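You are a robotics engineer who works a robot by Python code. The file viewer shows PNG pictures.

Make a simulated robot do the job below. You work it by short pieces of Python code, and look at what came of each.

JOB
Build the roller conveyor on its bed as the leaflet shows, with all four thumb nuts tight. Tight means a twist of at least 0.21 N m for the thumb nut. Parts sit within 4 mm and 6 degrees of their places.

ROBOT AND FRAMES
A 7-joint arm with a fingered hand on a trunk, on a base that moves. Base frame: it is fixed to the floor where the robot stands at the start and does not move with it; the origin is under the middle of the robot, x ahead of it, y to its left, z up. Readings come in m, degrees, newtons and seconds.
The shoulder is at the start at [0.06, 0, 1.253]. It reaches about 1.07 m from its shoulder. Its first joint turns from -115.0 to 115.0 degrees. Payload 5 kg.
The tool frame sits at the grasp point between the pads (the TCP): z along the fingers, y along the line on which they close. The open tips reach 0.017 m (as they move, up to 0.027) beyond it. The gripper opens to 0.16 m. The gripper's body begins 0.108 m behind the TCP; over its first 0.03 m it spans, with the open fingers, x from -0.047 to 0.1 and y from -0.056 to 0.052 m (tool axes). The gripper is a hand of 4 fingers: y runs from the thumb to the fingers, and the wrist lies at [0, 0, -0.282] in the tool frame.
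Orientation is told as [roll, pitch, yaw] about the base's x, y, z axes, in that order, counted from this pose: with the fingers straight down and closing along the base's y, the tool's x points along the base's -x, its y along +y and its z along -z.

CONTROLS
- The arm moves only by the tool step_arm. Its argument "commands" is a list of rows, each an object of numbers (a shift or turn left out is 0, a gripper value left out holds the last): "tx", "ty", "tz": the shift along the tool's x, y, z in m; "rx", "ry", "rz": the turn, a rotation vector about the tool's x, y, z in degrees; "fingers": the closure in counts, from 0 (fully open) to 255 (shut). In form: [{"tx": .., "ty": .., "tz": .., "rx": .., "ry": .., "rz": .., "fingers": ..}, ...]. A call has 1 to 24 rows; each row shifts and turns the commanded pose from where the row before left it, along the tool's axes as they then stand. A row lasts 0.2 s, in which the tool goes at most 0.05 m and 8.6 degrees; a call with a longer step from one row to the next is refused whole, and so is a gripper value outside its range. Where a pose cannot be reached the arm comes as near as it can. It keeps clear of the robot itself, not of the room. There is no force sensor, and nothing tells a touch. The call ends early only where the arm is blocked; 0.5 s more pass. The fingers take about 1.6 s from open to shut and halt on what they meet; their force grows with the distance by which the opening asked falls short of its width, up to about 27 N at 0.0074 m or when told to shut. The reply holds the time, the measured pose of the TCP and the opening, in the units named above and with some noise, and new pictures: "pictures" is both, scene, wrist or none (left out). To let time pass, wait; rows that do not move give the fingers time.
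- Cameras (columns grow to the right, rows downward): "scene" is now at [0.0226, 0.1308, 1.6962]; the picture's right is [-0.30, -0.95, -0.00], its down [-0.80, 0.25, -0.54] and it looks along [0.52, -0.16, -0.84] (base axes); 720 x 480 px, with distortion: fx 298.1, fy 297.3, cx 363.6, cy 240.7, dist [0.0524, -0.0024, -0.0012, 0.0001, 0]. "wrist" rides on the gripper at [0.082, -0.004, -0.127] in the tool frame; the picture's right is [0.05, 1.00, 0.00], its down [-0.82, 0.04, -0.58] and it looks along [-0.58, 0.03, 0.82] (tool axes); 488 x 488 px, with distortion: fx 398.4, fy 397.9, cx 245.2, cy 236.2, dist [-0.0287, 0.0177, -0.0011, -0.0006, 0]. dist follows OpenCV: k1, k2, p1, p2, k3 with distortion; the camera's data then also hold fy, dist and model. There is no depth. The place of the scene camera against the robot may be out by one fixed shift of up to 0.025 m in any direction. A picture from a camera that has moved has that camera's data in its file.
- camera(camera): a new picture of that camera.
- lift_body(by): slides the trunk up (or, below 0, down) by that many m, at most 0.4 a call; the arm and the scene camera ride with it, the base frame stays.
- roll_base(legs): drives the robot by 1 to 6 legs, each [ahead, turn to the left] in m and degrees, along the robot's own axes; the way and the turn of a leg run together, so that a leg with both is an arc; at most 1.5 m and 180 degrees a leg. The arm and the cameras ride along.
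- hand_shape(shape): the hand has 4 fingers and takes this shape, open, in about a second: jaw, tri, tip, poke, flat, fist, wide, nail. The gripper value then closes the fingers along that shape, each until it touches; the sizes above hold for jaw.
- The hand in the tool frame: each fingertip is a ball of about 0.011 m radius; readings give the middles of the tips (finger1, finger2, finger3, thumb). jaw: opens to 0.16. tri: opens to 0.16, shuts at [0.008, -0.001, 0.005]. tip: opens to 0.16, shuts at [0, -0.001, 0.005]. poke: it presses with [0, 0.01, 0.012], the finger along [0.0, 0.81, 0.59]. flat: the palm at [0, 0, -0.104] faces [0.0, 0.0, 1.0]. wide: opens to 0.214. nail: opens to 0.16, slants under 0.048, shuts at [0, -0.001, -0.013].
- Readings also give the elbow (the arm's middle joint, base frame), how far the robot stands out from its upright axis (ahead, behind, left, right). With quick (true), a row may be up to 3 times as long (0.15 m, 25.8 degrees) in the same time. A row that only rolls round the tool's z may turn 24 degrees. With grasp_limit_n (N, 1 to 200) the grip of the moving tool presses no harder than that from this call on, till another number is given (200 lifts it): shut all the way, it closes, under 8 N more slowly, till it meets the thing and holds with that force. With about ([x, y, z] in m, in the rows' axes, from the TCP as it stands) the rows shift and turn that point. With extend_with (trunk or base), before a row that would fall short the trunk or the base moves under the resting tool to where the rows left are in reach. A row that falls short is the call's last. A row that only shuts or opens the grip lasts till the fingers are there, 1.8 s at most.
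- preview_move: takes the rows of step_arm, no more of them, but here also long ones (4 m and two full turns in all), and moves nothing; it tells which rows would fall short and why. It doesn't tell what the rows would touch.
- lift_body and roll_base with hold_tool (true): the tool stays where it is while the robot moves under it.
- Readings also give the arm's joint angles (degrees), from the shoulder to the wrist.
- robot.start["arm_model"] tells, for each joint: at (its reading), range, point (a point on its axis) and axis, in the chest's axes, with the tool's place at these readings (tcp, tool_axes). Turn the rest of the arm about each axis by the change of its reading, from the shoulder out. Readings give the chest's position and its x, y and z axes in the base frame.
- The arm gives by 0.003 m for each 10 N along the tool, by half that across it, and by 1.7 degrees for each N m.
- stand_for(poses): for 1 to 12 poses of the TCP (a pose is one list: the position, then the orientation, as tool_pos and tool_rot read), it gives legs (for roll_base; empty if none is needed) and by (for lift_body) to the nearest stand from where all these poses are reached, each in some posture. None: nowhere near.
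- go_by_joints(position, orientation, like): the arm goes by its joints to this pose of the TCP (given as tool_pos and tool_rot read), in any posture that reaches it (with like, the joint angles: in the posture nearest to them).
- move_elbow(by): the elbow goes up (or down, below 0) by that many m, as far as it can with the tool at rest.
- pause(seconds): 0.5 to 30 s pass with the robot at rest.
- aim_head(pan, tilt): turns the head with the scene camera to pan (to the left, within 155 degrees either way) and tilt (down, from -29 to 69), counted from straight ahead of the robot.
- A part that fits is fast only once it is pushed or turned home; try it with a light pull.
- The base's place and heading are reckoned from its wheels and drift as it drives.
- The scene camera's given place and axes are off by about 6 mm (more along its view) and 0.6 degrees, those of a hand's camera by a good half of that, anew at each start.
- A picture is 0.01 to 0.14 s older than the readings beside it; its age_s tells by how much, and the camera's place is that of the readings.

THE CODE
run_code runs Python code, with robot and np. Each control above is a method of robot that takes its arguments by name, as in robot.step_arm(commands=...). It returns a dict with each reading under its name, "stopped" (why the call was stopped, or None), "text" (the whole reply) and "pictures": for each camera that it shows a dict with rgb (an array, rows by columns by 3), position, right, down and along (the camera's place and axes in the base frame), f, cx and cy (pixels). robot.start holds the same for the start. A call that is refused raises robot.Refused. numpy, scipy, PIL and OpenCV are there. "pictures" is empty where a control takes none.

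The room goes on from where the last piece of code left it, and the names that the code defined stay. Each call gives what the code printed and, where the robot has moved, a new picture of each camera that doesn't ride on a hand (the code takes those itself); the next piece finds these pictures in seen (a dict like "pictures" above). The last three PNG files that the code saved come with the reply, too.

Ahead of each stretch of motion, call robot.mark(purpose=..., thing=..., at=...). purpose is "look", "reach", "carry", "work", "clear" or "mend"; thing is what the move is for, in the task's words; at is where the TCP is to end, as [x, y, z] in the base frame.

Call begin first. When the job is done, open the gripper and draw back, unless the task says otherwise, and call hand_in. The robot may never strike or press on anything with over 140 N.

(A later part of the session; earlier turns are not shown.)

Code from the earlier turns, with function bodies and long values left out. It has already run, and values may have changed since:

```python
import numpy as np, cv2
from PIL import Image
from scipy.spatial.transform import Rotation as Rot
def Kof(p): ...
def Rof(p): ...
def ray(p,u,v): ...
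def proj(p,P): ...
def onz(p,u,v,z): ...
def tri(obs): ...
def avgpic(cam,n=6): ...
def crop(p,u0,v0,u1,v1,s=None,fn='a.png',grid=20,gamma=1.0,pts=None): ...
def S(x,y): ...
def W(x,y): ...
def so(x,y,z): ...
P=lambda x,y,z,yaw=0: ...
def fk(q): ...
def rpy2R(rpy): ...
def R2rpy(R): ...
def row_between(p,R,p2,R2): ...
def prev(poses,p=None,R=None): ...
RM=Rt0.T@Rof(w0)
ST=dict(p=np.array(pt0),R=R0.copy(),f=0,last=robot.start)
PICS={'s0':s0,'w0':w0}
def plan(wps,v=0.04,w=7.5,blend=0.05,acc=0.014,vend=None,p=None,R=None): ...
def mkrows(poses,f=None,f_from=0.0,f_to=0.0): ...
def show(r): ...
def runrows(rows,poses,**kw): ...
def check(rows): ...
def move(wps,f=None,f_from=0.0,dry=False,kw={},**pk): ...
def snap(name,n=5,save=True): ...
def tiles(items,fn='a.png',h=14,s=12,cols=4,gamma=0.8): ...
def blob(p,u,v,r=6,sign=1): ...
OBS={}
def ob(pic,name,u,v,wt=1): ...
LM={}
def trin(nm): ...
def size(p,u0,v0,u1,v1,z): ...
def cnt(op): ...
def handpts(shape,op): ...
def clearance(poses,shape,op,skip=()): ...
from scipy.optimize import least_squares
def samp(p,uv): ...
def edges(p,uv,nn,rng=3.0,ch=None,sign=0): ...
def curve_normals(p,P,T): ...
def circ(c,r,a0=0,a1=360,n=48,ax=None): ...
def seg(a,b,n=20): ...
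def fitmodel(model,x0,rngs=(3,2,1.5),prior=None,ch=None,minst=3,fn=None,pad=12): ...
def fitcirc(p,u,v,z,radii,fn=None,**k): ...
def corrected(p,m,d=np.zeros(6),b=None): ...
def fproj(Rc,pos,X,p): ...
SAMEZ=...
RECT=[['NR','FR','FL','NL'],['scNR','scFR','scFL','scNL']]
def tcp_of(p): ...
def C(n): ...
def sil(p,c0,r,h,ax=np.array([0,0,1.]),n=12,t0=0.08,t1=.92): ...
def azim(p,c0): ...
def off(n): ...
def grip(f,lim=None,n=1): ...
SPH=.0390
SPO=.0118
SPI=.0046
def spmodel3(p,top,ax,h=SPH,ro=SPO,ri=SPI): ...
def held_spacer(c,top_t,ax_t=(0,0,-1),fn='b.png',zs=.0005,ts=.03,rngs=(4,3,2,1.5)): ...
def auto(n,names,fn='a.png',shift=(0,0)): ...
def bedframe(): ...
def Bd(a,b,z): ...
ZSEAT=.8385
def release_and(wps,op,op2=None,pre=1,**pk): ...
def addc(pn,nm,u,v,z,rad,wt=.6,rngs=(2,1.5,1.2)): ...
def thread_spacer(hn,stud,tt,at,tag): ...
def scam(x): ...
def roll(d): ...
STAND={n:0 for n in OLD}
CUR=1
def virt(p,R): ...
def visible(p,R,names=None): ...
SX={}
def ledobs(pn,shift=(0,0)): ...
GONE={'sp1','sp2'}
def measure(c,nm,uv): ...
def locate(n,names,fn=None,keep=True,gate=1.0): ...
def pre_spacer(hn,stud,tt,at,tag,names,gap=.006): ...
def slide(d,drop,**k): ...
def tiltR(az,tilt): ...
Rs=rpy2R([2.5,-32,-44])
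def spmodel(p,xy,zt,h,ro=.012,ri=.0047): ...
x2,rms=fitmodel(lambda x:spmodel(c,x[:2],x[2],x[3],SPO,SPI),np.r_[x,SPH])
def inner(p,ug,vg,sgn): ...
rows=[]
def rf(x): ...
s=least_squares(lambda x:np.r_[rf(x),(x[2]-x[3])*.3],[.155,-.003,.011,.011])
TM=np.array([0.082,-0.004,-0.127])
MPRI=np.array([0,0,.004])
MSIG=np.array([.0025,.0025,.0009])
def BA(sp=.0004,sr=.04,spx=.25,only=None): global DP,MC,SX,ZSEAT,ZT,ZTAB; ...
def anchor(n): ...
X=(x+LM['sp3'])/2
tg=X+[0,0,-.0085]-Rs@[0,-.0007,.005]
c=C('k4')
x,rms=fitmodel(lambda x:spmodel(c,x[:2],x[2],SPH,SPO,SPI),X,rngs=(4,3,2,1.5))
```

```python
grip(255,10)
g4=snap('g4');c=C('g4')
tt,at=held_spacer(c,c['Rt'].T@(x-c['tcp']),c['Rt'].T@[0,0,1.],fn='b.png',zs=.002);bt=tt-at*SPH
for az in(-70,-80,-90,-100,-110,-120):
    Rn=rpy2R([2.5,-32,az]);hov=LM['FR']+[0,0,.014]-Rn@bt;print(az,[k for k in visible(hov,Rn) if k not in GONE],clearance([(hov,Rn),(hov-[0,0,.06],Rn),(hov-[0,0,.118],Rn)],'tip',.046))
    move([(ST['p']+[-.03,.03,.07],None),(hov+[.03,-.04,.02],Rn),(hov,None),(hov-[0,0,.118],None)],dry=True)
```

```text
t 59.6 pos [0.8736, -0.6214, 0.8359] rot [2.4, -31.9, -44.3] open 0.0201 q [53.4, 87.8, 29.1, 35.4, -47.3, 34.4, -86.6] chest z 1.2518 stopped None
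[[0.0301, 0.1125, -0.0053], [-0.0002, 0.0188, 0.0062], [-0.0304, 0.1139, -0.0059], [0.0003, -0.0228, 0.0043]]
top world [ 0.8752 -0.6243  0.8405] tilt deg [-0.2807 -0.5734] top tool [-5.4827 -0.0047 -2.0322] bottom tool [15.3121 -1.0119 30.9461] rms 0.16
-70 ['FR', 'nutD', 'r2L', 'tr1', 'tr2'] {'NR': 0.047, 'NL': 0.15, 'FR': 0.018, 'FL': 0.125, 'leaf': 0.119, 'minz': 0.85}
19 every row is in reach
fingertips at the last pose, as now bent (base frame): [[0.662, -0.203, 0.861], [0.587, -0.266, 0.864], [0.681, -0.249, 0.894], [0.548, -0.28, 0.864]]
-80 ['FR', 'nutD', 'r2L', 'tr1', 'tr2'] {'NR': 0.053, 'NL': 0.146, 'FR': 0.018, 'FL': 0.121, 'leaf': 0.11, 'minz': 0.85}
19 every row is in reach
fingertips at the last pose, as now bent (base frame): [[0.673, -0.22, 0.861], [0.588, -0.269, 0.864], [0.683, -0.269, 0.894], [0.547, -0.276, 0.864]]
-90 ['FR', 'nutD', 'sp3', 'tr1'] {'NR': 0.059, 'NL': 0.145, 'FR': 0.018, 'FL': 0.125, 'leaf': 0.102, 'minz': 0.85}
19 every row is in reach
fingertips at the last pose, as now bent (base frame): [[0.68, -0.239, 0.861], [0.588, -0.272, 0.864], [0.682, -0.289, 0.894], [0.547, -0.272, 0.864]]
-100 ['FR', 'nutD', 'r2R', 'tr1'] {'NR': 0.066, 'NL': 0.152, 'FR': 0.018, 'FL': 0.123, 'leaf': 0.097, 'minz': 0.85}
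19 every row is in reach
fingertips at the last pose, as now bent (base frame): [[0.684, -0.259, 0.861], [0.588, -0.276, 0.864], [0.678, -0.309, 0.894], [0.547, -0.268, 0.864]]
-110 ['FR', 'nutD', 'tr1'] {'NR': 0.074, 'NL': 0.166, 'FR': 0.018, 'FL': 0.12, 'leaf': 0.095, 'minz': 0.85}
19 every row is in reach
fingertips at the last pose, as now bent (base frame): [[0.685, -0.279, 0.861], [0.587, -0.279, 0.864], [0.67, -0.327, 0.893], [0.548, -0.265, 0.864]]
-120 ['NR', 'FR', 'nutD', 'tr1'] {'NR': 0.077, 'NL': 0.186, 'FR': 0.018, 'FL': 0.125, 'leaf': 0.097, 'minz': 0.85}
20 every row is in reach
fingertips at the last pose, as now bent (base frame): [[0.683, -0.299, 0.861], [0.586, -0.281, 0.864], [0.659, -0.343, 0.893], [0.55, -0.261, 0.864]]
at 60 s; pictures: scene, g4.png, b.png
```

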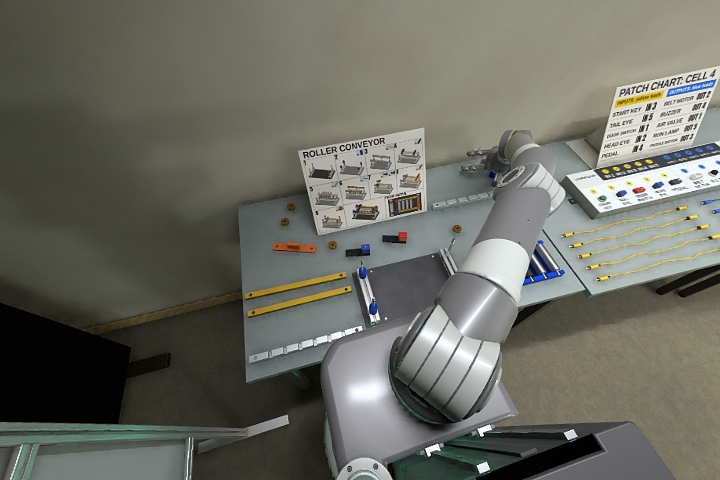

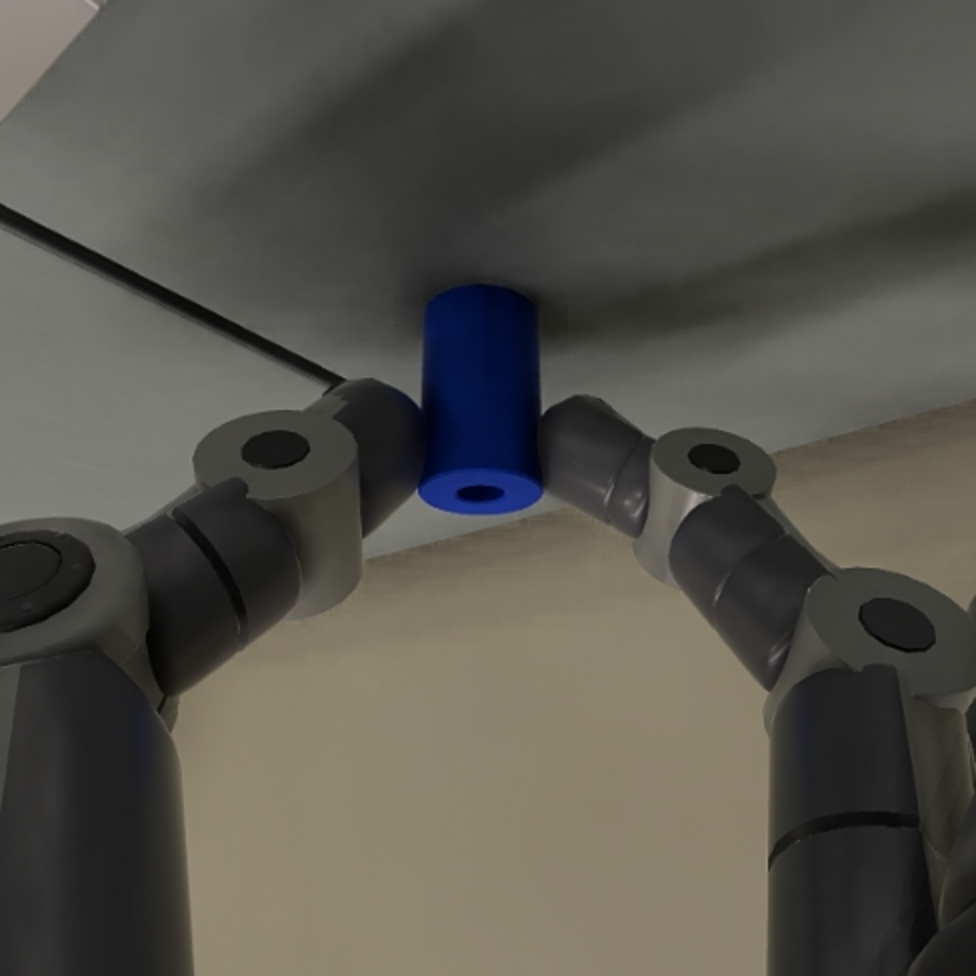

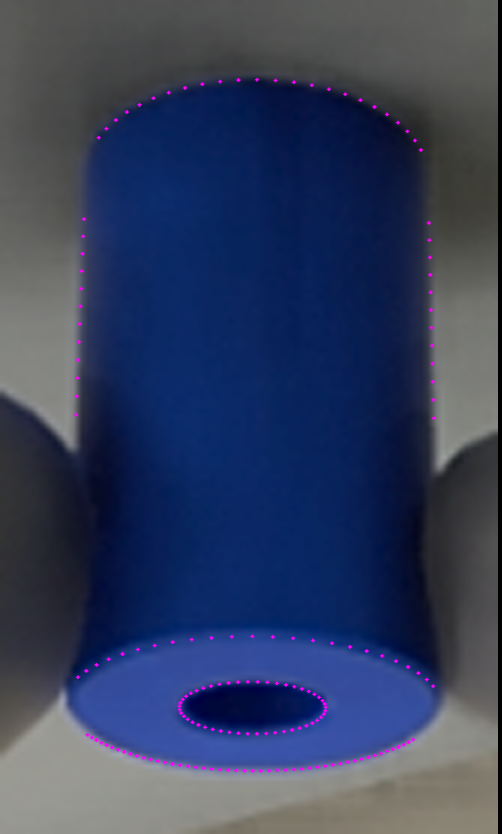

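```python
zs=ZT-.0976
for n,u,v in(('w2',241.3,159.4),('k2',234,235),('w3',241.3,158.5),('w4',237.5,158.5),('k4',240.7,245.5)):
    c=C(n);X=onz(c,u,v,zs);x,rms=fitmodel(lambda x:spmodel(c,x[:2],x[2],SPH,SPO,SPI),X,rngs=(4,3,2,1.5));x3,rms=fitmodel(lambda x:spmodel(c,x[:2],x[2],x[3],SPO,SPI),np.r_[x,SPH])
    D=lambda P:np.linalg.norm(P-c['position']);print(n,'size-based minus plane-based distance mm',round((D(x)-D(X))*1e3,2),'free h',round((D(x3[:3])-D(X))*1e3,2),x3[3].round(4))
Rn=rpy2R([2.5,-32,-80]);hov=LM['FR']+[0,0,.016]-Rn@bt
wp=[(ST['p']+[-.012,.012,.06],None),(hov+[.05,-.06,.016],rpy2R([2.5,-32,-74])),(hov,Rn)]
print(clearance(plan(wp,blend=.06),'tip',.024))
robot.mark(purpose='carry',thing='blue spacer',at=[*hov[:2].round(4),.866])
move(wp,blend=.06,v=.045)
h4=snap('h4');c=locate('h4',['FR','nutD','r2L','tr1','tr2','r2R'],fn='a.png')
```

```text
w2 size-based minus plane-based distance mm -0.08 free h -0.45 0.0386
k2 size-based minus plane-based distance mm -0.08 free h -0.38 0.0387
w3 size-based minus plane-based distance mm 0.21 free h -0.13 0.0387
w4 size-based minus plane-based distance mm 1.12 free h 0.47 0.0387
k4 size-based minus plane-based distance mm 2.75 free h 3.1 0.0391
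{'NR': 0.092, 'NL': 0.179, 'FR': 0.034, 'FL': 0.161, 'leaf': 0.06, 'minz': 0.825}
t 63.1 pos [0.5669, -0.2713, 0.987] rot [2.8, -32.0, -80.3] open 0.0186 q [-28.1, 35.9, -53.8, 142.2, -16.2, -3.8, -7.8] chest z 1.2518 stopped None
h4 tcp [ 0.5673 -0.2704  0.9864] d [-0.02  0.   -0.42] [ 0.01 -0.03  0.1 ] {'FR': [-0.1, -0.1], 'nutD': [-0.1, 0.7], 'tr1': [-0.0, -0.0], 'tr2': [0.7, -8.1], 'r2R': [1.1, -0.3]}
at 63 s; pictures: scene, h4.png, a.png
```

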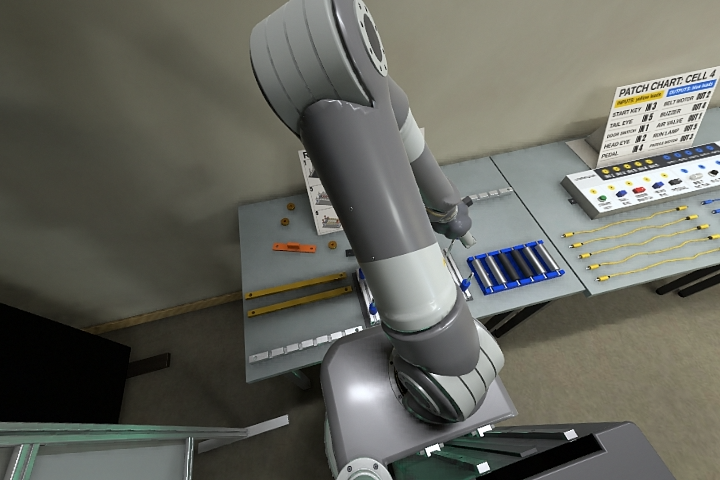

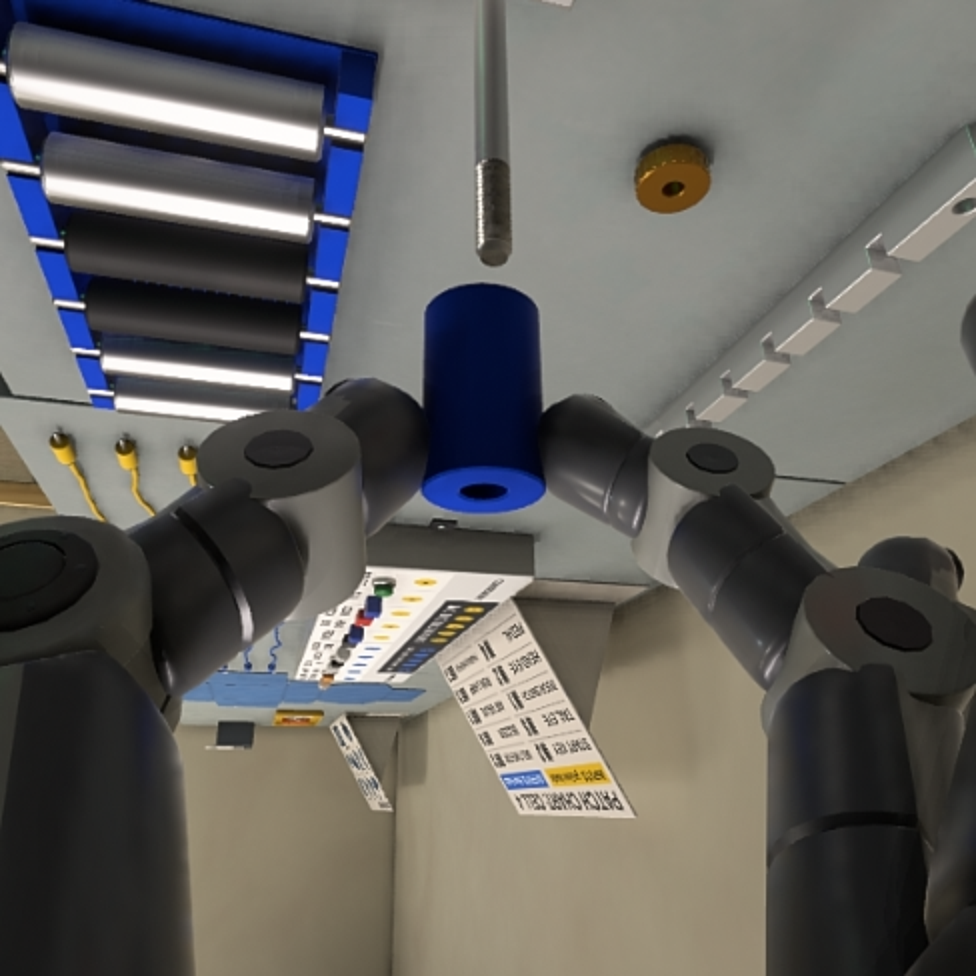

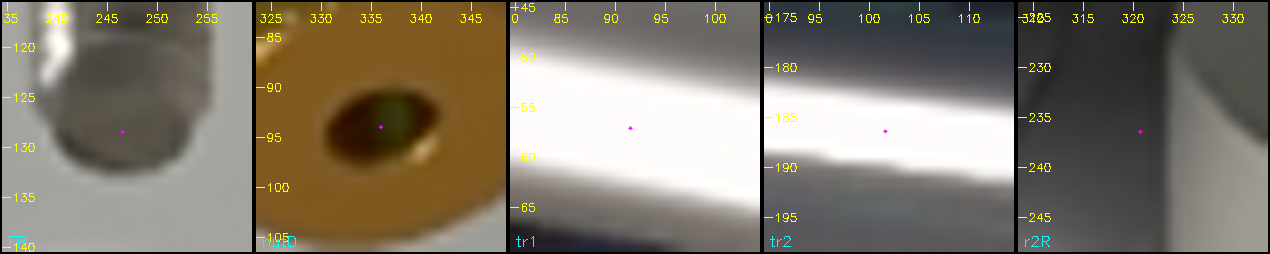

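```python
c=locate('h4',['FR','nutD']);NEW=[]
addc('h4','r2L',481.5,102.5,LM['r2L'][2],[.0047],.4)
BA(only=['h4','w4']);c=C('h4')
tt,at=held_spacer(c,tt,at,fn='b.png',zs=.003)
B=c['tcp']+c['Rt']@(tt-at*SPH);d=LM['FR']-B;print('diff mm',d*1e3)
s=LM['FR'];pts=[proj(c,circ(s,.003)[0])]+[proj(c,q[0]) for q in sil(c,s-[0,0,.09],.004,.088,n=40,t0=0,t1=1)]
crop(c,215,0,280,150,pts=np.vstack(pts),fn='c.png',gamma=.7,grid=10,s=8)
tiles(NEW)
```

```text
h4 tcp [ 0.5672 -0.2702  0.9866] d [-0.1   0.2  -0.25] [-0.01 -0.01  0.  ] {'FR': [-0.1, -0.1], 'nutD': [0.3, 0.5]}
cost 23.9 n 89 mount mm [2.6589 1.3331 4.3492] deg [-0.036  -0.1166 -0.0329] ZT 0.9379 stands {0: [-0.03, -1.35, -0.17, 0.01, 0.01, -0.14]}
h4 d [-0.06  0.07 -0.08] [-0.01 -0.01 -0.  ] {'FR': [-0.1, -0.1], 'nutD': [0.2, 0.4], 'r2L': [0.1, 0.3]}
w4 d [ 0.17 -0.05  0.25] [-0. -0.  0.] {'sp3': [0.0, 0.1]}
top world [ 0.5684 -0.2738  0.9911] tilt deg [-0.179  0.414] top tool [-5.3083  0.5837 -1.75  ] bottom tool [15.1056 -0.9985 31.4429] rms 0.13
diff mm [  2.3269   1.9517 -14.2588]
at 63 s; pictures: b.png, c.png, a.png
```

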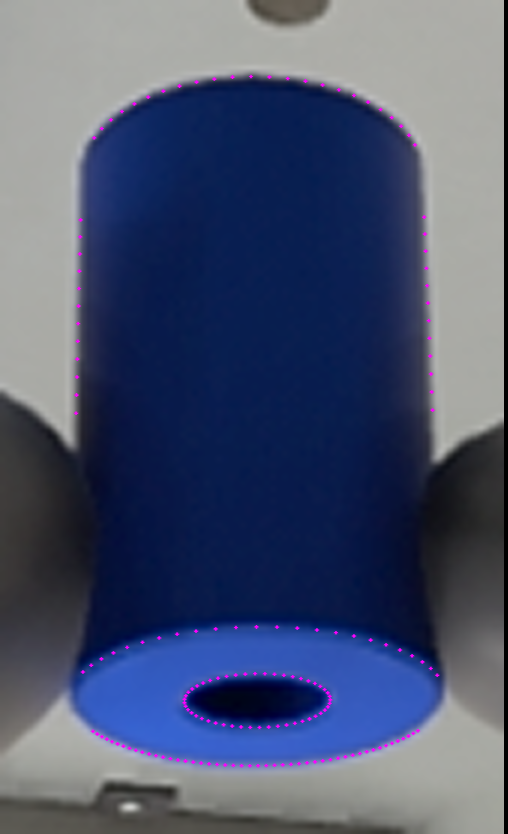

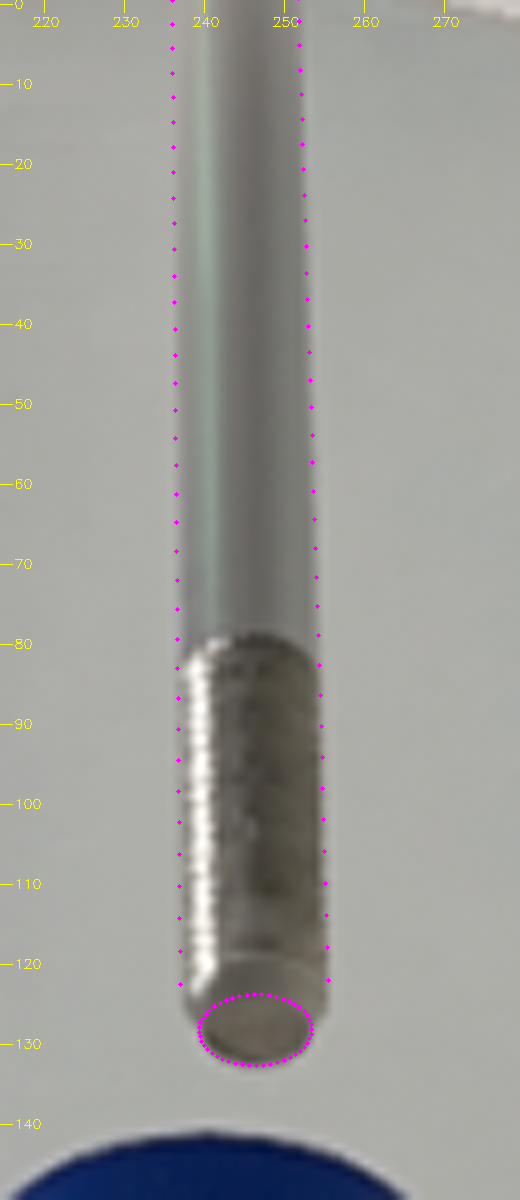

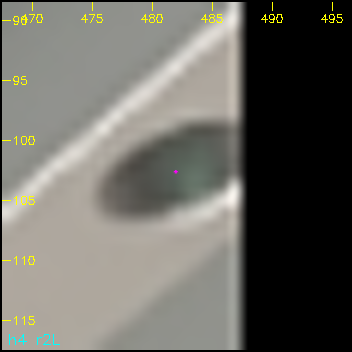

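```python
anchor('h4')
p1=ST['p']+[d[0],d[1],0]
move([(p1+[0,0,d[2]+.005],None)],v=.014,acc=.006)
snap('i4',save=False);c=locate('i4',['nutD','FR']);tt,at=held_spacer(c,tt,at,fn=None,zs=.003)
B=c['tcp']+c['Rt']@(tt-at*SPH);d=LM['FR']-B;print('diff mm',d*1e3)
s=LM['FR'];pts=[proj(c,circ(s,.003)[0])]+[proj(c,q[0]) for q in sil(c,s-[0,0,.09],.004,.088,n=40,t0=0,t1=1)]
crop(c,205,60,280,180,pts=np.vstack(pts),fn='c.png',gamma=.7,grid=10,s=8)
```

```text
t 64.1 pos [0.5699, -0.2678, 0.9783] rot [2.8, -32.0, -80.3] open 0.0186 q [-27.4, 37.5, -52.4, 141.8, -15.3, -4.8, -6.9] chest z 1.2518 stopped None
i4 tcp [ 0.5684 -0.2684  0.9789] d [-1.04 -0.24  0.56] [ 0.01 -0.    0.02] {'nutD': [1.2, -0.2], 'FR': [-0.2, 0.1]}
top world [ 0.5695 -0.2719  0.9832] tilt deg [-0.083   0.4311] top tool [-5.3304  0.5952 -1.729 ] bottom tool [15.0722 -1.0032 31.4701] rms 0.14
diff mm [ 1.2706  0.0323 -6.4034]
at 64 s; pictures: scene, c.png
```

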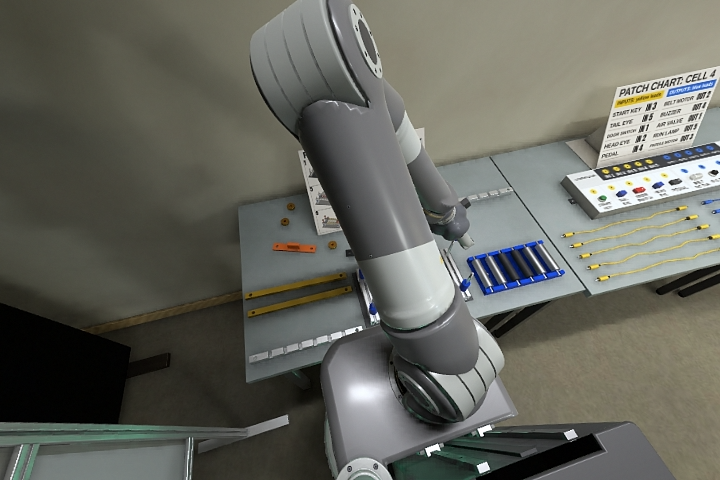

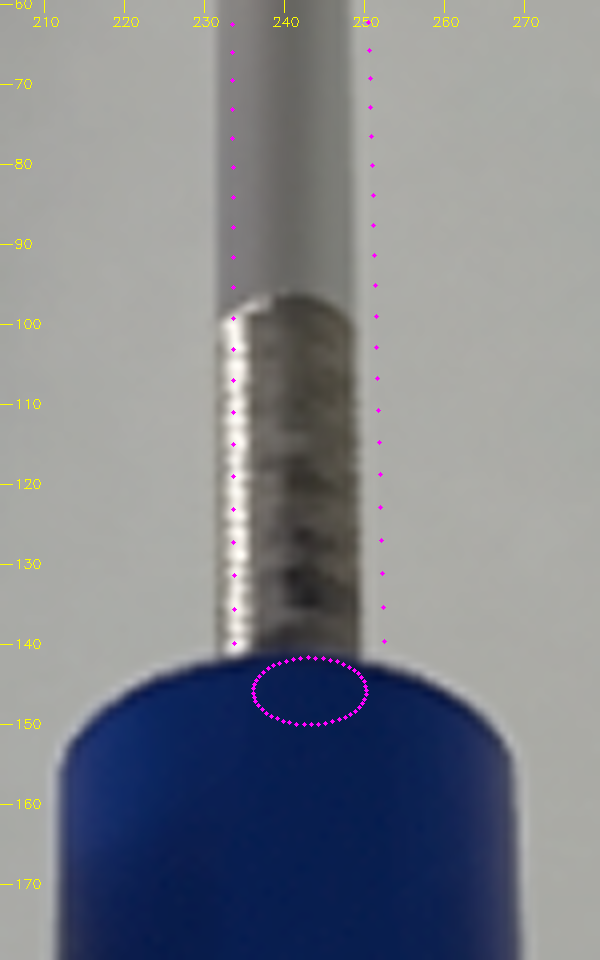

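```python
c=locate('i4',['nutD']);tt,at=held_spacer(c,tt,at,fn=None,zs=.003)
B=c['tcp']+c['Rt']@(tt-at*SPH);d=LM['FR']-B;print('diff mm',d*1e3)
d[:2]=[.0002,-.0001]
slide(d,-d[2]+.012,v=.01)
snap('i4b',save=False);c=C('i4b');t2,a2=held_spacer(c,tt,at,fn=None,zs=.003);sh=np.linalg.norm((t2-a2*SPH)-(tt-at*SPH));print('shift',sh)
if sh<.0015:
    move([(ST['p']+[0,0,-.092],None)],v=.02,acc=.008,vend=.004)
j4=snap('j4');held_spacer(C('j4'),t2,a2,fn=None,zs=.003);print(ZSEAT+SPH)
```

```text
i4 tcp [ 0.5695 -0.2682  0.9784] d [ 0.05 -0.06  0.09] [-0. -0. -0.] {'nutD': [0.0, 0.1]}
top world [ 0.5706 -0.2717  0.9828] tilt deg [-0.0807  0.4455] top tool [-5.3301  0.5953 -1.7293] bottom tool [15.072  -1.0034 31.4701] rms 0.14
diff mm [ 0.1882 -0.1402 -5.938 ]
t 65.3 pos [0.5709, -0.2683, 0.9609] rot [2.8, -32.0, -80.3] open 0.0186 q [-25.9, 40.5, -50.2, 141.4, -13.6, -7.5, -5.3] chest z 1.2518 stopped None
top world [ 0.571  -0.271   0.9663] tilt deg [0.1928 0.8211] top tool [-5.295   0.5663 -1.7998] bottom tool [14.9381 -1.2643 31.4908] rms 0.14
shift 0.00029403227651189813
t 67.4 pos [0.5695, -0.2673, 0.869] rot [2.8, -32.0, -80.3] open 0.0185 q [-21.1, 57.8, -41.7, 137.2, -6.8, -20.3, 4.9] chest z 1.2525 stopped None
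top world [ 0.5701 -0.2708  0.8735] tilt deg [-0.2559  0.4163] top tool [-5.4549  0.5185 -2.051 ] bottom tool [14.9644 -0.9414 31.1443] rms 0.19
0.8729361357546712
at 67 s; pictures: scene, j4.png
```

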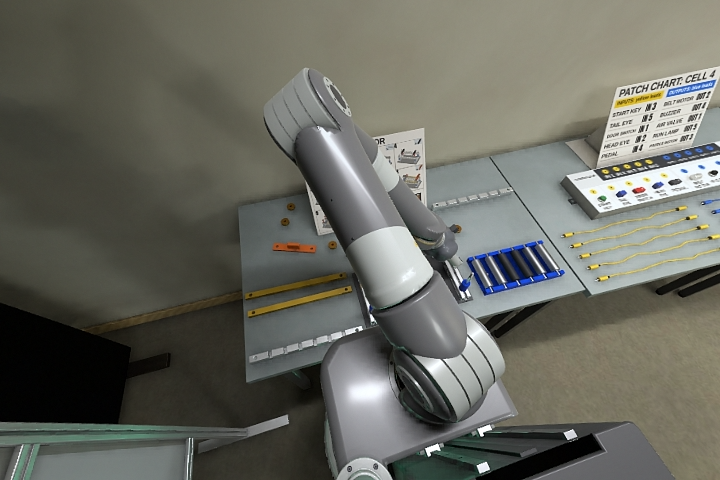

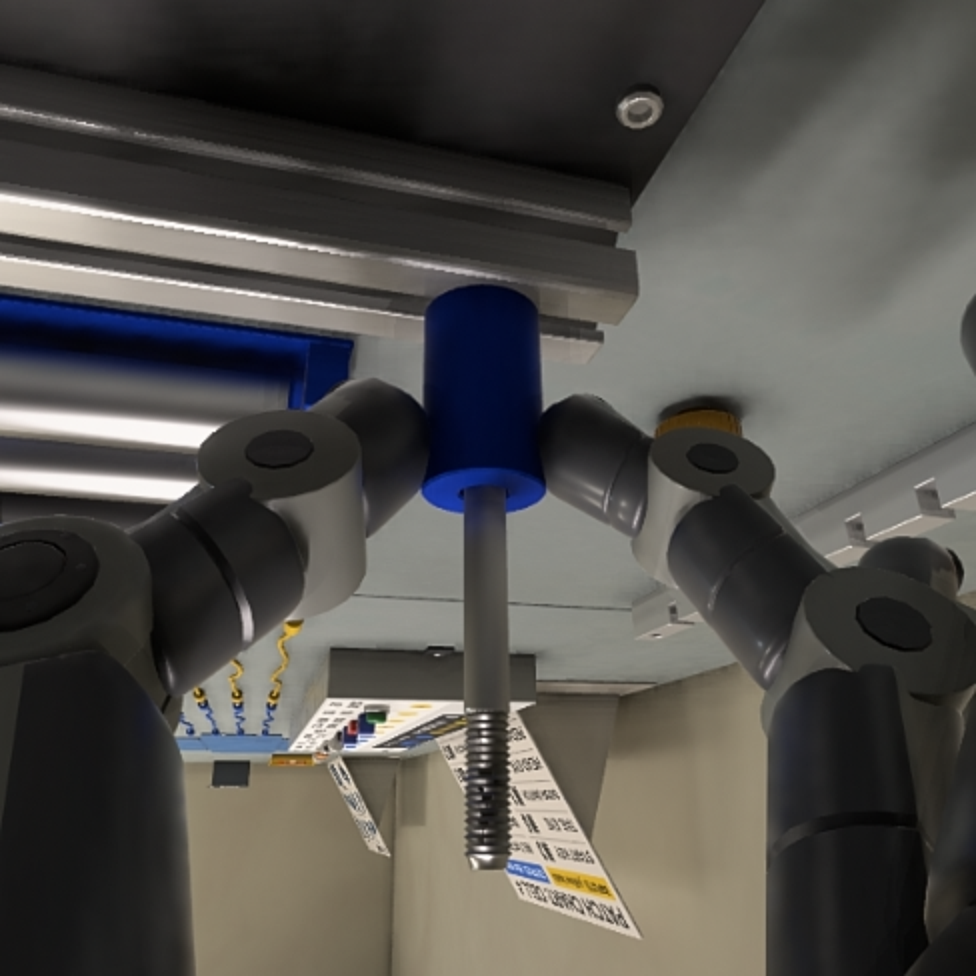

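```python
GONE|={'sp3','sp0'}
c=locate('j4',['scFR']);locate('k2',['r2R'])
zr=LM['r2R'][2];cr=(LM['r2R']+LM['r2L'])/2;ur=LM['r2L']-LM['r2R'];print('hole dist',np.linalg.norm(ur),'studs',np.linalg.norm(LM['FL']-LM['FR']),np.linalg.norm(LM['NL']-LM['NR']),'rail top over table',zr-ZTAB);ur/=np.linalg.norm(ur);nr=np.cross(ur,[0,0,1.])
def rl(P):d=P-cr;return np.round([d@ur*1e3,d@nr*1e3,d[2]*1e3],1)
def ortho(p,c,u,n,z,a0,a1,b0,b1,s=4000):
    A,B=np.meshgrid(np.arange(a0,a1,1/s),np.arange(b0,b1,1/s));P=c+A[...,None]*u+B[...,None]*n+np.array([0,0,z])
    uv=proj(p,P.reshape(-1,3)).reshape(*A.shape,2).astype(np.float32);im=cv2.remap(p['rgb'],uv[...,0],uv[...,1],cv2.INTER_CUBIC)
    im=((im/255.)**.75*255).astype(np.uint8)
    for a in np.arange(np.ceil(a0*100)/100,a1,.01):
        x=int((a-a0)*s);cv2.line(im,(x,0),(x,8),(255,255,0),1)
        if round(a*100)%2==0:cv2.putText(im,str(int(round(a*1e3))),(x-12,20),0,.38,(255,255,0),1)
    for b in np.arange(np.ceil(b0*100)/100,b1,.01):
        y=int((b-b0)*s);cv2.line(im,(0,y),(8,y),(255,255,0),1);cv2.putText(im,str(int(round(b*1e3))),(10,y+4),0,.38,(255,255,0),1)
    return im
Image.fromarray(np.vstack([ortho(C(n),cr,ur,nr,0,-.18,.18,-.025,.025) for n in('w0','w2','k2','h1','h4')])).save('a.png')
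Image.fromarray(np.vstack([ortho(C(n),cr-nr*.01,ur,np.array([0,0,-1.]),0,-.18,.18,-.01,.035) for n in('w0','w2','k2','h1','h4')])).save('b.png')
```

```text
j4 tcp [ 0.5693 -0.2681  0.8696] d [ 0.15 -0.72  0.7 ] [-0. -0. -0.] {'scFR': [0.0, 0.1]}
k2 tcp [ 0.6042 -0.4851  0.8381] d [-1.36 -0.61 -0.17] [ 0.    0.01 -0.03] {'r2R': [-0.7, -0.1]}
hole dist 0.28954116142928826 studs 0.2895403785667132 0.28958304228899034 rail top over table 0.02451930282682624
at 67 s; pictures: a.png, b.png
```

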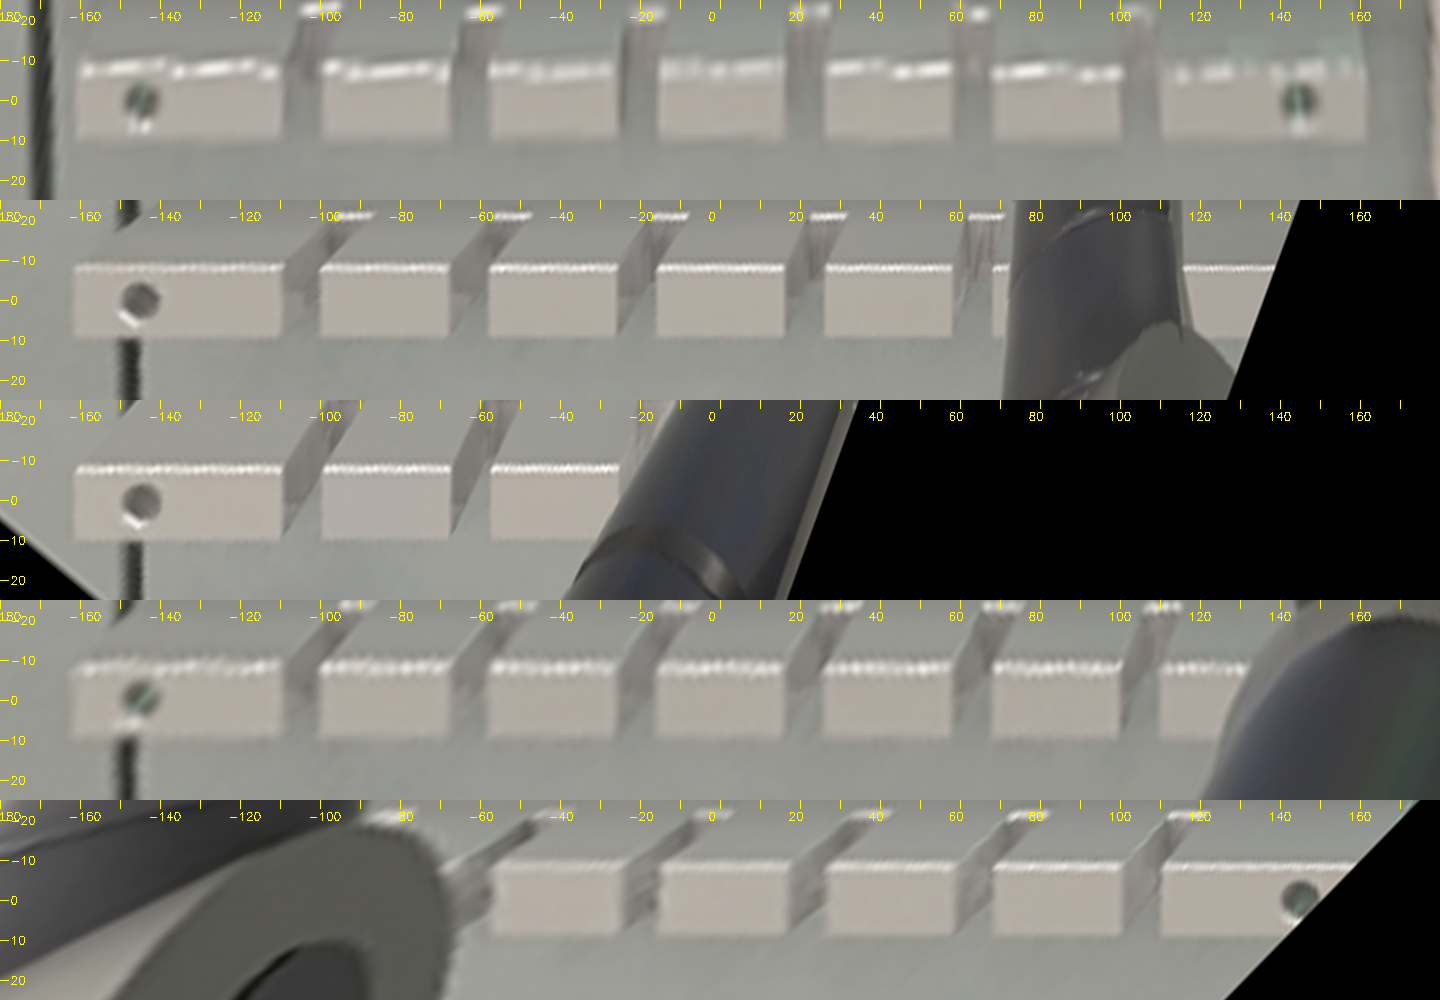

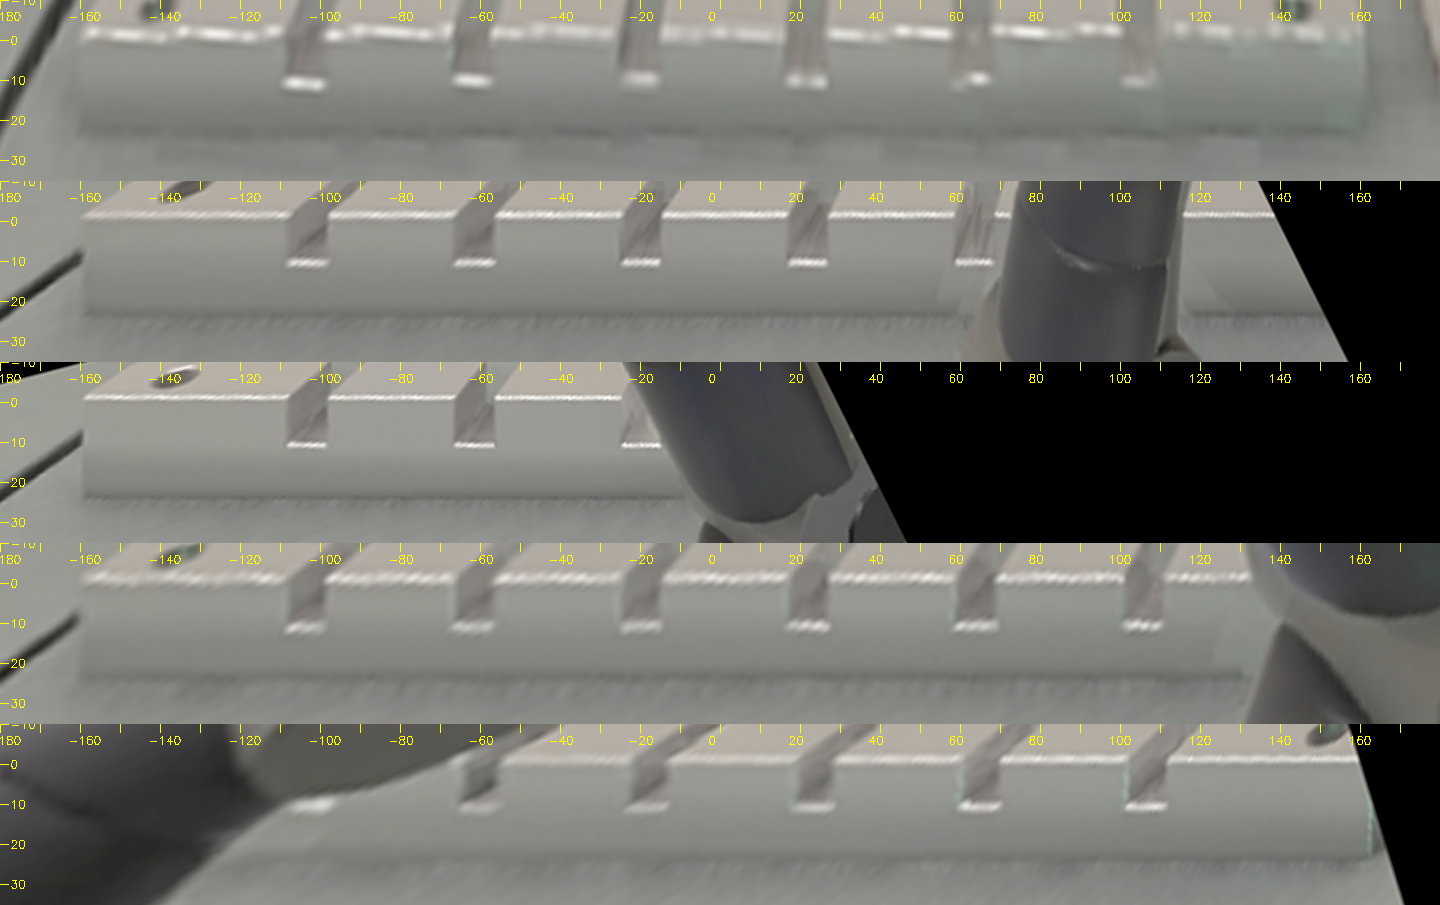

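```python
del OBS[('k2','r2R')]
robot.mark(purpose='clear',thing='blue spacer',at=[.57,-.268,.98])
grip(cnt(.046))
yr=np.degrees(np.arctan2(-ur[1],-ur[0]));Rr=rpy2R([0,0,yr]);print(yr,cr)
hv=np.r_[cr[:2],.885]
wp=[(ST['p']+[0,0,.125],None),([.72,-.44,.98],rpy2R([0,-5,yr])),(hv+[0,0,.03],Rr),(hv,None)]
print(clearance(plan(wp,blend=[.04,.08,.02]),'tip',.046))
robot.mark(purpose='reach',thing='notched rail',at=[*cr[:2].round(4),.8215])
move(wp,blend=[.04,.08,.02],v=.045)
r=robot.hand_shape(shape='jaw');ST['last']=r;ST['f']=0;show(r)
w5=snap('w5');c=locate('w5',['r2R','nutD'])
```

```text
t 68.9 pos [0.5696, -0.2674, 0.8689] rot [2.8, -32.0, -80.3] open 0.045 q [-21.1, 57.7, -41.7, 137.2, -6.8, -20.3, 4.9] chest z 1.2525 stopped None
[[0.03, 0.1228, -0.0127], [0.0003, 0.0328, 0.0066], [-0.0303, 0.1245, -0.0141], [-0.0005, -0.0364, 0.0035]]
-92.40074010133293 [ 0.7798 -0.4822  0.8259]
{'NR': 0.053, 'NL': 0.145, 'FR': 0.018, 'FL': 0.121, 'leaf': 0.08, 'minz': 0.856}
t 72.4 pos [0.7825, -0.4811, 0.8864] rot [-0.3, 0.0, -92.4] open 0.045 q [36.2, 71.7, -10.4, 50.2, -7.8, 69.7, -62.5] chest z 1.2521 stopped None
t 73.3 pos [0.7826, -0.481, 0.8864] rot [-0.3, -0.1, -92.4] open 0.1597 q [36.2, 71.6, -10.4, 50.4, -7.8, 69.4, -62.5] chest z 1.2521 stopped None
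w5 tcp [ 0.781  -0.4809  0.8859] d [-0.3   0.04 -0.04] [ 0.    0.   -0.01] {'r2R': [-0.2, -0.0]}
at 73 s; pictures: scene, w5.png
```

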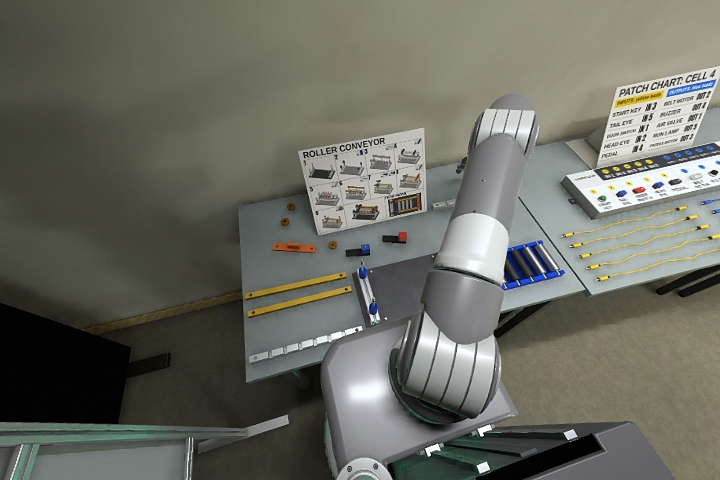

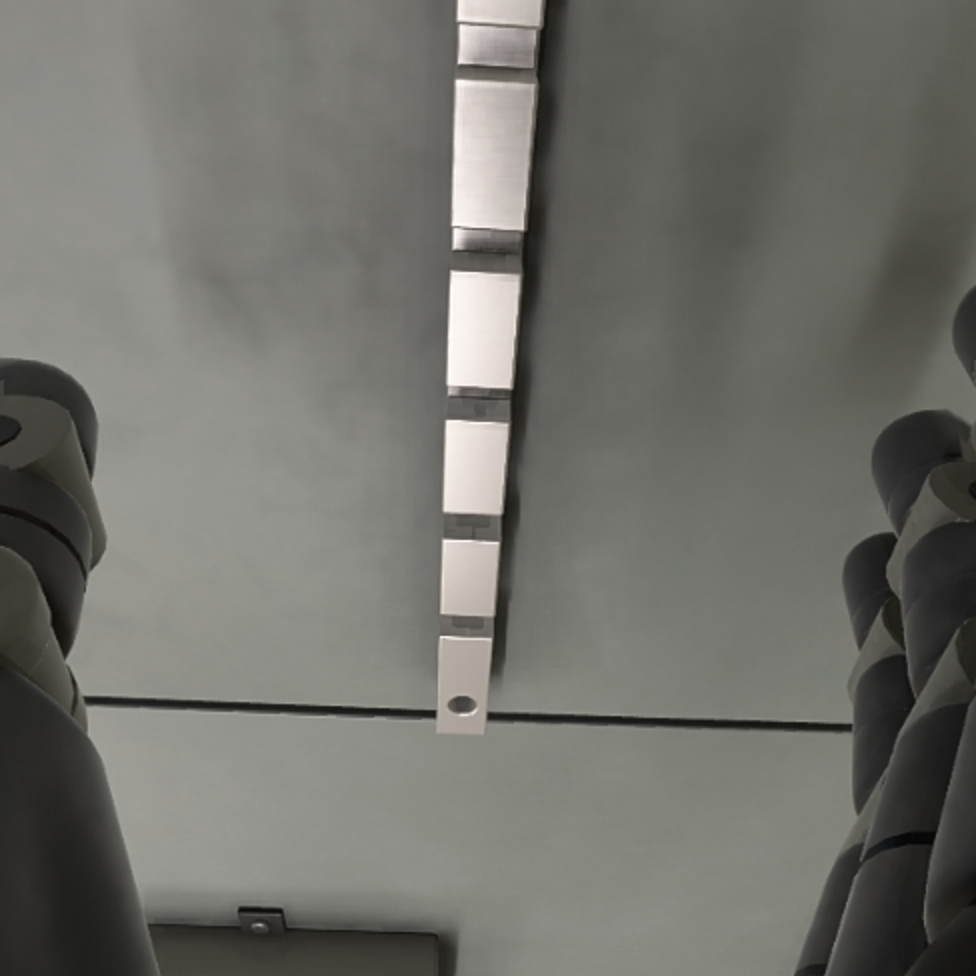

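```python
RL=dict(w=.009,nw=.005,pitch=.042,L=.161,hole=.1448,hr=.0047)
def frame(x,yaw0=0):
    R=Rot.from_euler('zyx',[x[3],x[4],x[5]]).as_matrix() if False else Rot.from_euler('ZYX',[x[3],x[4],x[5]]).as_matrix();return np.array(x[:3]),R
def railmodel(p,o,R,D=None,mask=None,smin=-.2,smax=.2):
    """o: middle of the top face; R[:,0] along the rail"""
    D=D or RL;u,n,a=R.T;P=lambda s,t:o+s*u+t*n;M=[];nc=(np.arange(6)-2.5)*D['pitch'];lo=np.r_[-D['L'],nc+D['nw']];hi=np.r_[nc-D['nw'],D['L']]
    for s0,s1 in zip(lo,hi):
        for t in(-D['w'],D['w']):M.append((p,*seg(P(s0+.002,t),P(s1-.002,t),12)))
        for s in(s0,s1):M.append((p,*seg(P(s,-.007),P(s,.007),8)))
    for s in(-D['hole'],D['hole']):M.append((p,*circ(P(s,0),D['hr'],n=20,ax=a)))
    return M
def keepvis(M0,mask=None):
    K=[]
    for p,P,T in [m[:3] for m in M0]:
        d=P-p['position'];ok=(d@p['along'])/np.linalg.norm(d,axis=1)>.72;uv=np.atleast_2d(proj(p,P));ok&=(uv.min(1)>6)&(uv.max(1)<481)
        if mask is not None:
            iu=np.clip(uv.round().astype(int),0,487);ok&=mask[iu[:,1],iu[:,0]]==0
        K.append(ok if ok.sum()>1 else ok*False)
    return K
def sel(M,K):return [(m[0],m[1][k],m[2][k])+tuple(m[3:]) for m,k in zip(M,K) if k.any()]
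c=C('w5');x0=np.r_[cr,np.radians(yr),0,0];K=keepvis(railmodel(c,*frame(x0)))
def m_(x):return sel(railmodel(c,*frame(np.r_[x[:2],cr[2],x[2],0,0]),D=dict(w=x[3],nw=x[4],pitch=x[5],L=x[6],hole=x[7],hr=x[8])),K)
x,rms=fitmodel(m_,np.r_[cr[:2],np.radians(yr),list(RL.values())],fn='a.png');print(x[:2],np.degrees(x[2]),x[3:]*1e3,rms,cr,yr)
```

```text
[ 0.7803 -0.4825] -92.53682592137284 [  8.5532   5.2919  41.8413 161.0914 144.5166   4.9513] 0.17838364340543444 [ 0.7798 -0.4822  0.8259] -92.40074010133293
at 73 s; pictures: a.png
```

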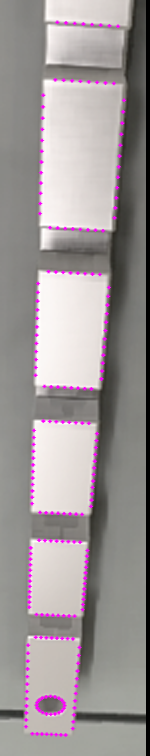

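```python
RL=dict(w=.00855,nw=.0053,pitch=.0419,L=.1612,hole=.1447,hr=.0049)
x,rms=fitmodel(lambda x:sel(railmodel(c,*frame(np.r_[x[:2],cr[2],x[2],0,0])),K),np.r_[cr[:2],np.radians(yr)])
anchor('w5');Rr=rpy2R([0,0,np.degrees(x[2])]);tg=np.r_[x[:2],ZTAB+.0205]+Rr@[0,.0007,0];print(tg)
robot.mark(purpose='reach',thing='notched rail',at=tg.tolist())
move([(tg+[0,0,.03],Rr),(tg,None)],f=cnt(.036),v=.015,acc=.006,blend=.01)
k5=snap('k5',save=False)
grip(255,200)
g5=snap('g5')
```

```text
[ 0.781  -0.4826  0.8219]
t 75.2 pos [0.78, -0.4828, 0.8217] rot [0.1, 0.1, -92.3] open 0.0557 q [37.1, 78.4, -9.5, 46.4, -6.4, 65.4, -61.1] chest z 1.2521 stopped None
t 77.8 pos [0.7797, -0.4838, 0.8238] rot [0.2, -0.2, -92.2] open 0.0132 q [37.1, 78.3, -9.5, 46.7, -6.3, 65.0, -61.1] chest z 1.2521 stopped None
[[0.0296, 0.0147, 0.0059], [-0.0007, 0.0154, 0.0059], [-0.0292, 0.0138, 0.0061], [-0.0001, -0.0213, 0.0038]]
at 78 s; pictures: scene, g5.png
```

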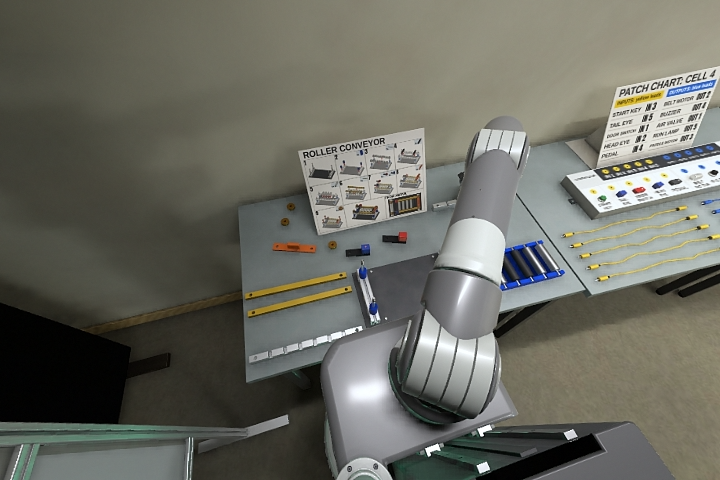

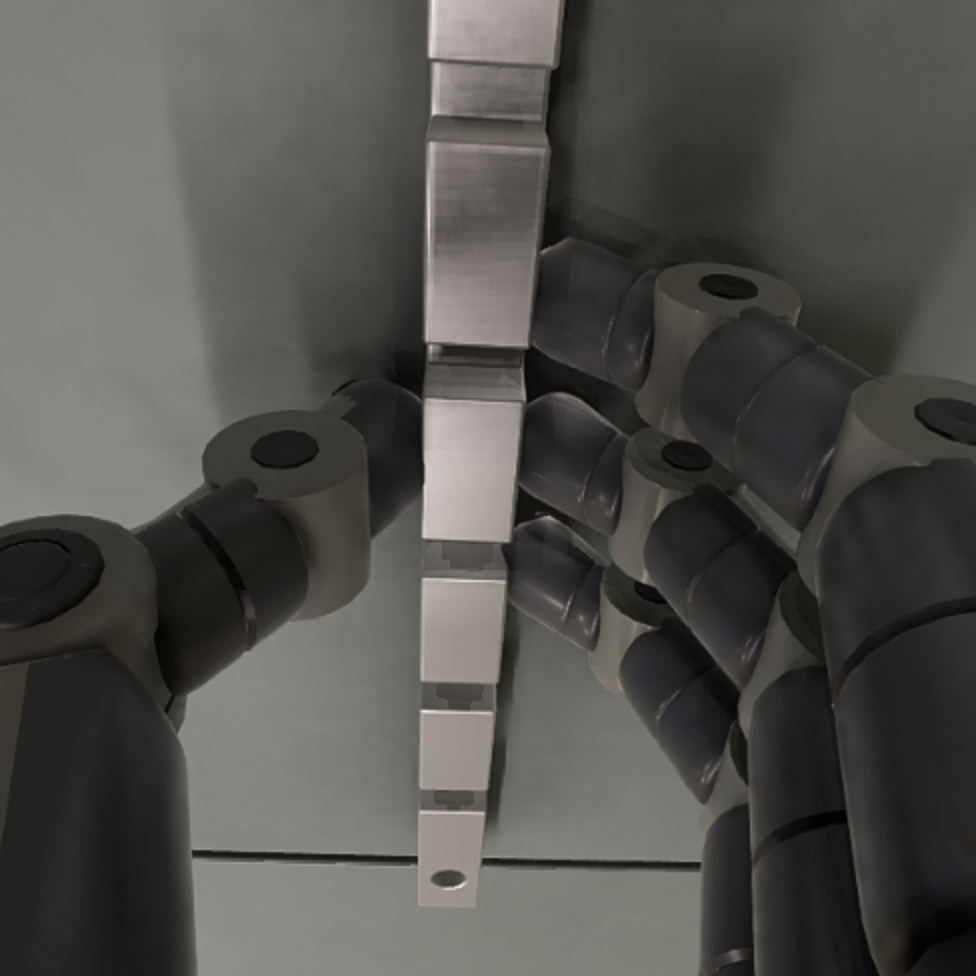

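```python
def held_bar(c,ot,Rt_,model,fn=None,zs=.0006,ps=.004,rs=.02,mask=None,rngs=(4,3,2,1.5)):
    o=c['tcp']+c['Rt']@ot;R=c['Rt']@Rt_;x0=np.r_[o,Rot.from_matrix(R).as_euler('ZYX')];K=keepvis(model(c,*frame(x0)),mask)
    x,rms=fitmodel(lambda x:sel(model(c,*frame(x)),K),x0,rngs=rngs,prior=lambda x:[(x[2]-x0[2])/zs,(x[4]-x0[4])/ps,(x[5]-x0[5])/rs],fn=fn)
    o,R=frame(x);ot=c['Rt'].T@(o-c['tcp']);Rt_=c['Rt'].T@R
    print('world',o,'ypr',np.round(np.degrees(x[3:]),2),'tool',np.round(ot*1e3,2),'axis in tool',np.round(np.degrees(Rt_[:,0]),2)[1:],'roll',np.round(np.degrees(Rt_[2,1]),2),'rms',round(rms,2));return ot,Rt_
c=C('k5');o_,R_=frame(np.r_[x[:2],cr[2],x[2],0,0]);held_bar(c,c['Rt'].T@(o_-c['tcp']),c['Rt'].T@R_,railmodel)
c=C('g5');ot,Rb=held_bar(c,c['Rt'].T@(o_+[-.001,0,0]-c['tcp']),c['Rt'].T@R_,railmodel,fn='a.png',rngs=(6,4,3,2,1.5))
GONE|={'r2R','r2L'}
RH=.0243
def bar_target(ot,Rb,sR,sL,ztop,sgn):
    """TCP pose that puts the bar level on the stud line with its top at ztop; sgn=+1: bar axis points to the right"""
    u=(LM[sR]-LM[sL])*sgn;u[2]=0;u/=np.linalg.norm(u);R=np.c_[u,np.cross([0,0,1.],u),[0,0,1.]]@Rb.T
    o=(LM[sR]+LM[sL])/2;o[2]=ztop;return o-R@ot,R
hov,Rn=bar_target(ot,Rb,'FR','FL',ZT+RH+.022,1);print(hov,R2rpy(Rn))
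wp=[(ST['p']+[-.005,0,.06],None),(np.r_[ST['p'][:2]+[-.05,.01],hov[2]+.012],None),(hov+[.03,-.02,.01],Rn),(hov,None)]
print(clearance(plan(wp,blend=.06),'jaw',.018))
robot.mark(purpose='carry',thing='notched rail',at=[*hov[:2].round(4),.895])
move(wp,blend=.06,v=.036,acc=.008)
h5=snap('h5');c=C('h5');tiles([(c,*proj(c,LM[k]),k) for k in('NR','scNR','scFR','nutD','tr1')],h=12,s=10,cols=5,fn='b.png')
```

```text
world [ 0.7806 -0.4821  0.8258] ypr [-92.55  -0.01  -0.05] tool [-0.03  0.62 -3.67] axis in tool [-0.23 -0.02] roll 0.14 rms 0.32
world [ 0.7775 -0.4832  0.826 ] ypr [-92.59  -0.05  -0.13] tool [ 0.08 -2.19 -4.01] axis in tool [-0.36  0.12] roll 0.38 rms 0.3
[ 0.5783 -0.1276  0.9802] [  0.3742  -0.1239 -91.7379]
{'NR': 0.162, 'NL': 0.166, 'FR': 0.061, 'FL': 0.106, 'leaf': 0.087, 'minz': 0.811}
t 82.3 pos [0.5774, -0.128, 0.9782] rot [0.4, 0.0, -91.9] open 0.0132 q [10.2, 20.7, -10.4, 135.1, 2.1, 28.3, -34.0] chest z 1.2517 stopped None
at 82 s; pictures: scene, a.png, h5.png, b.png
```

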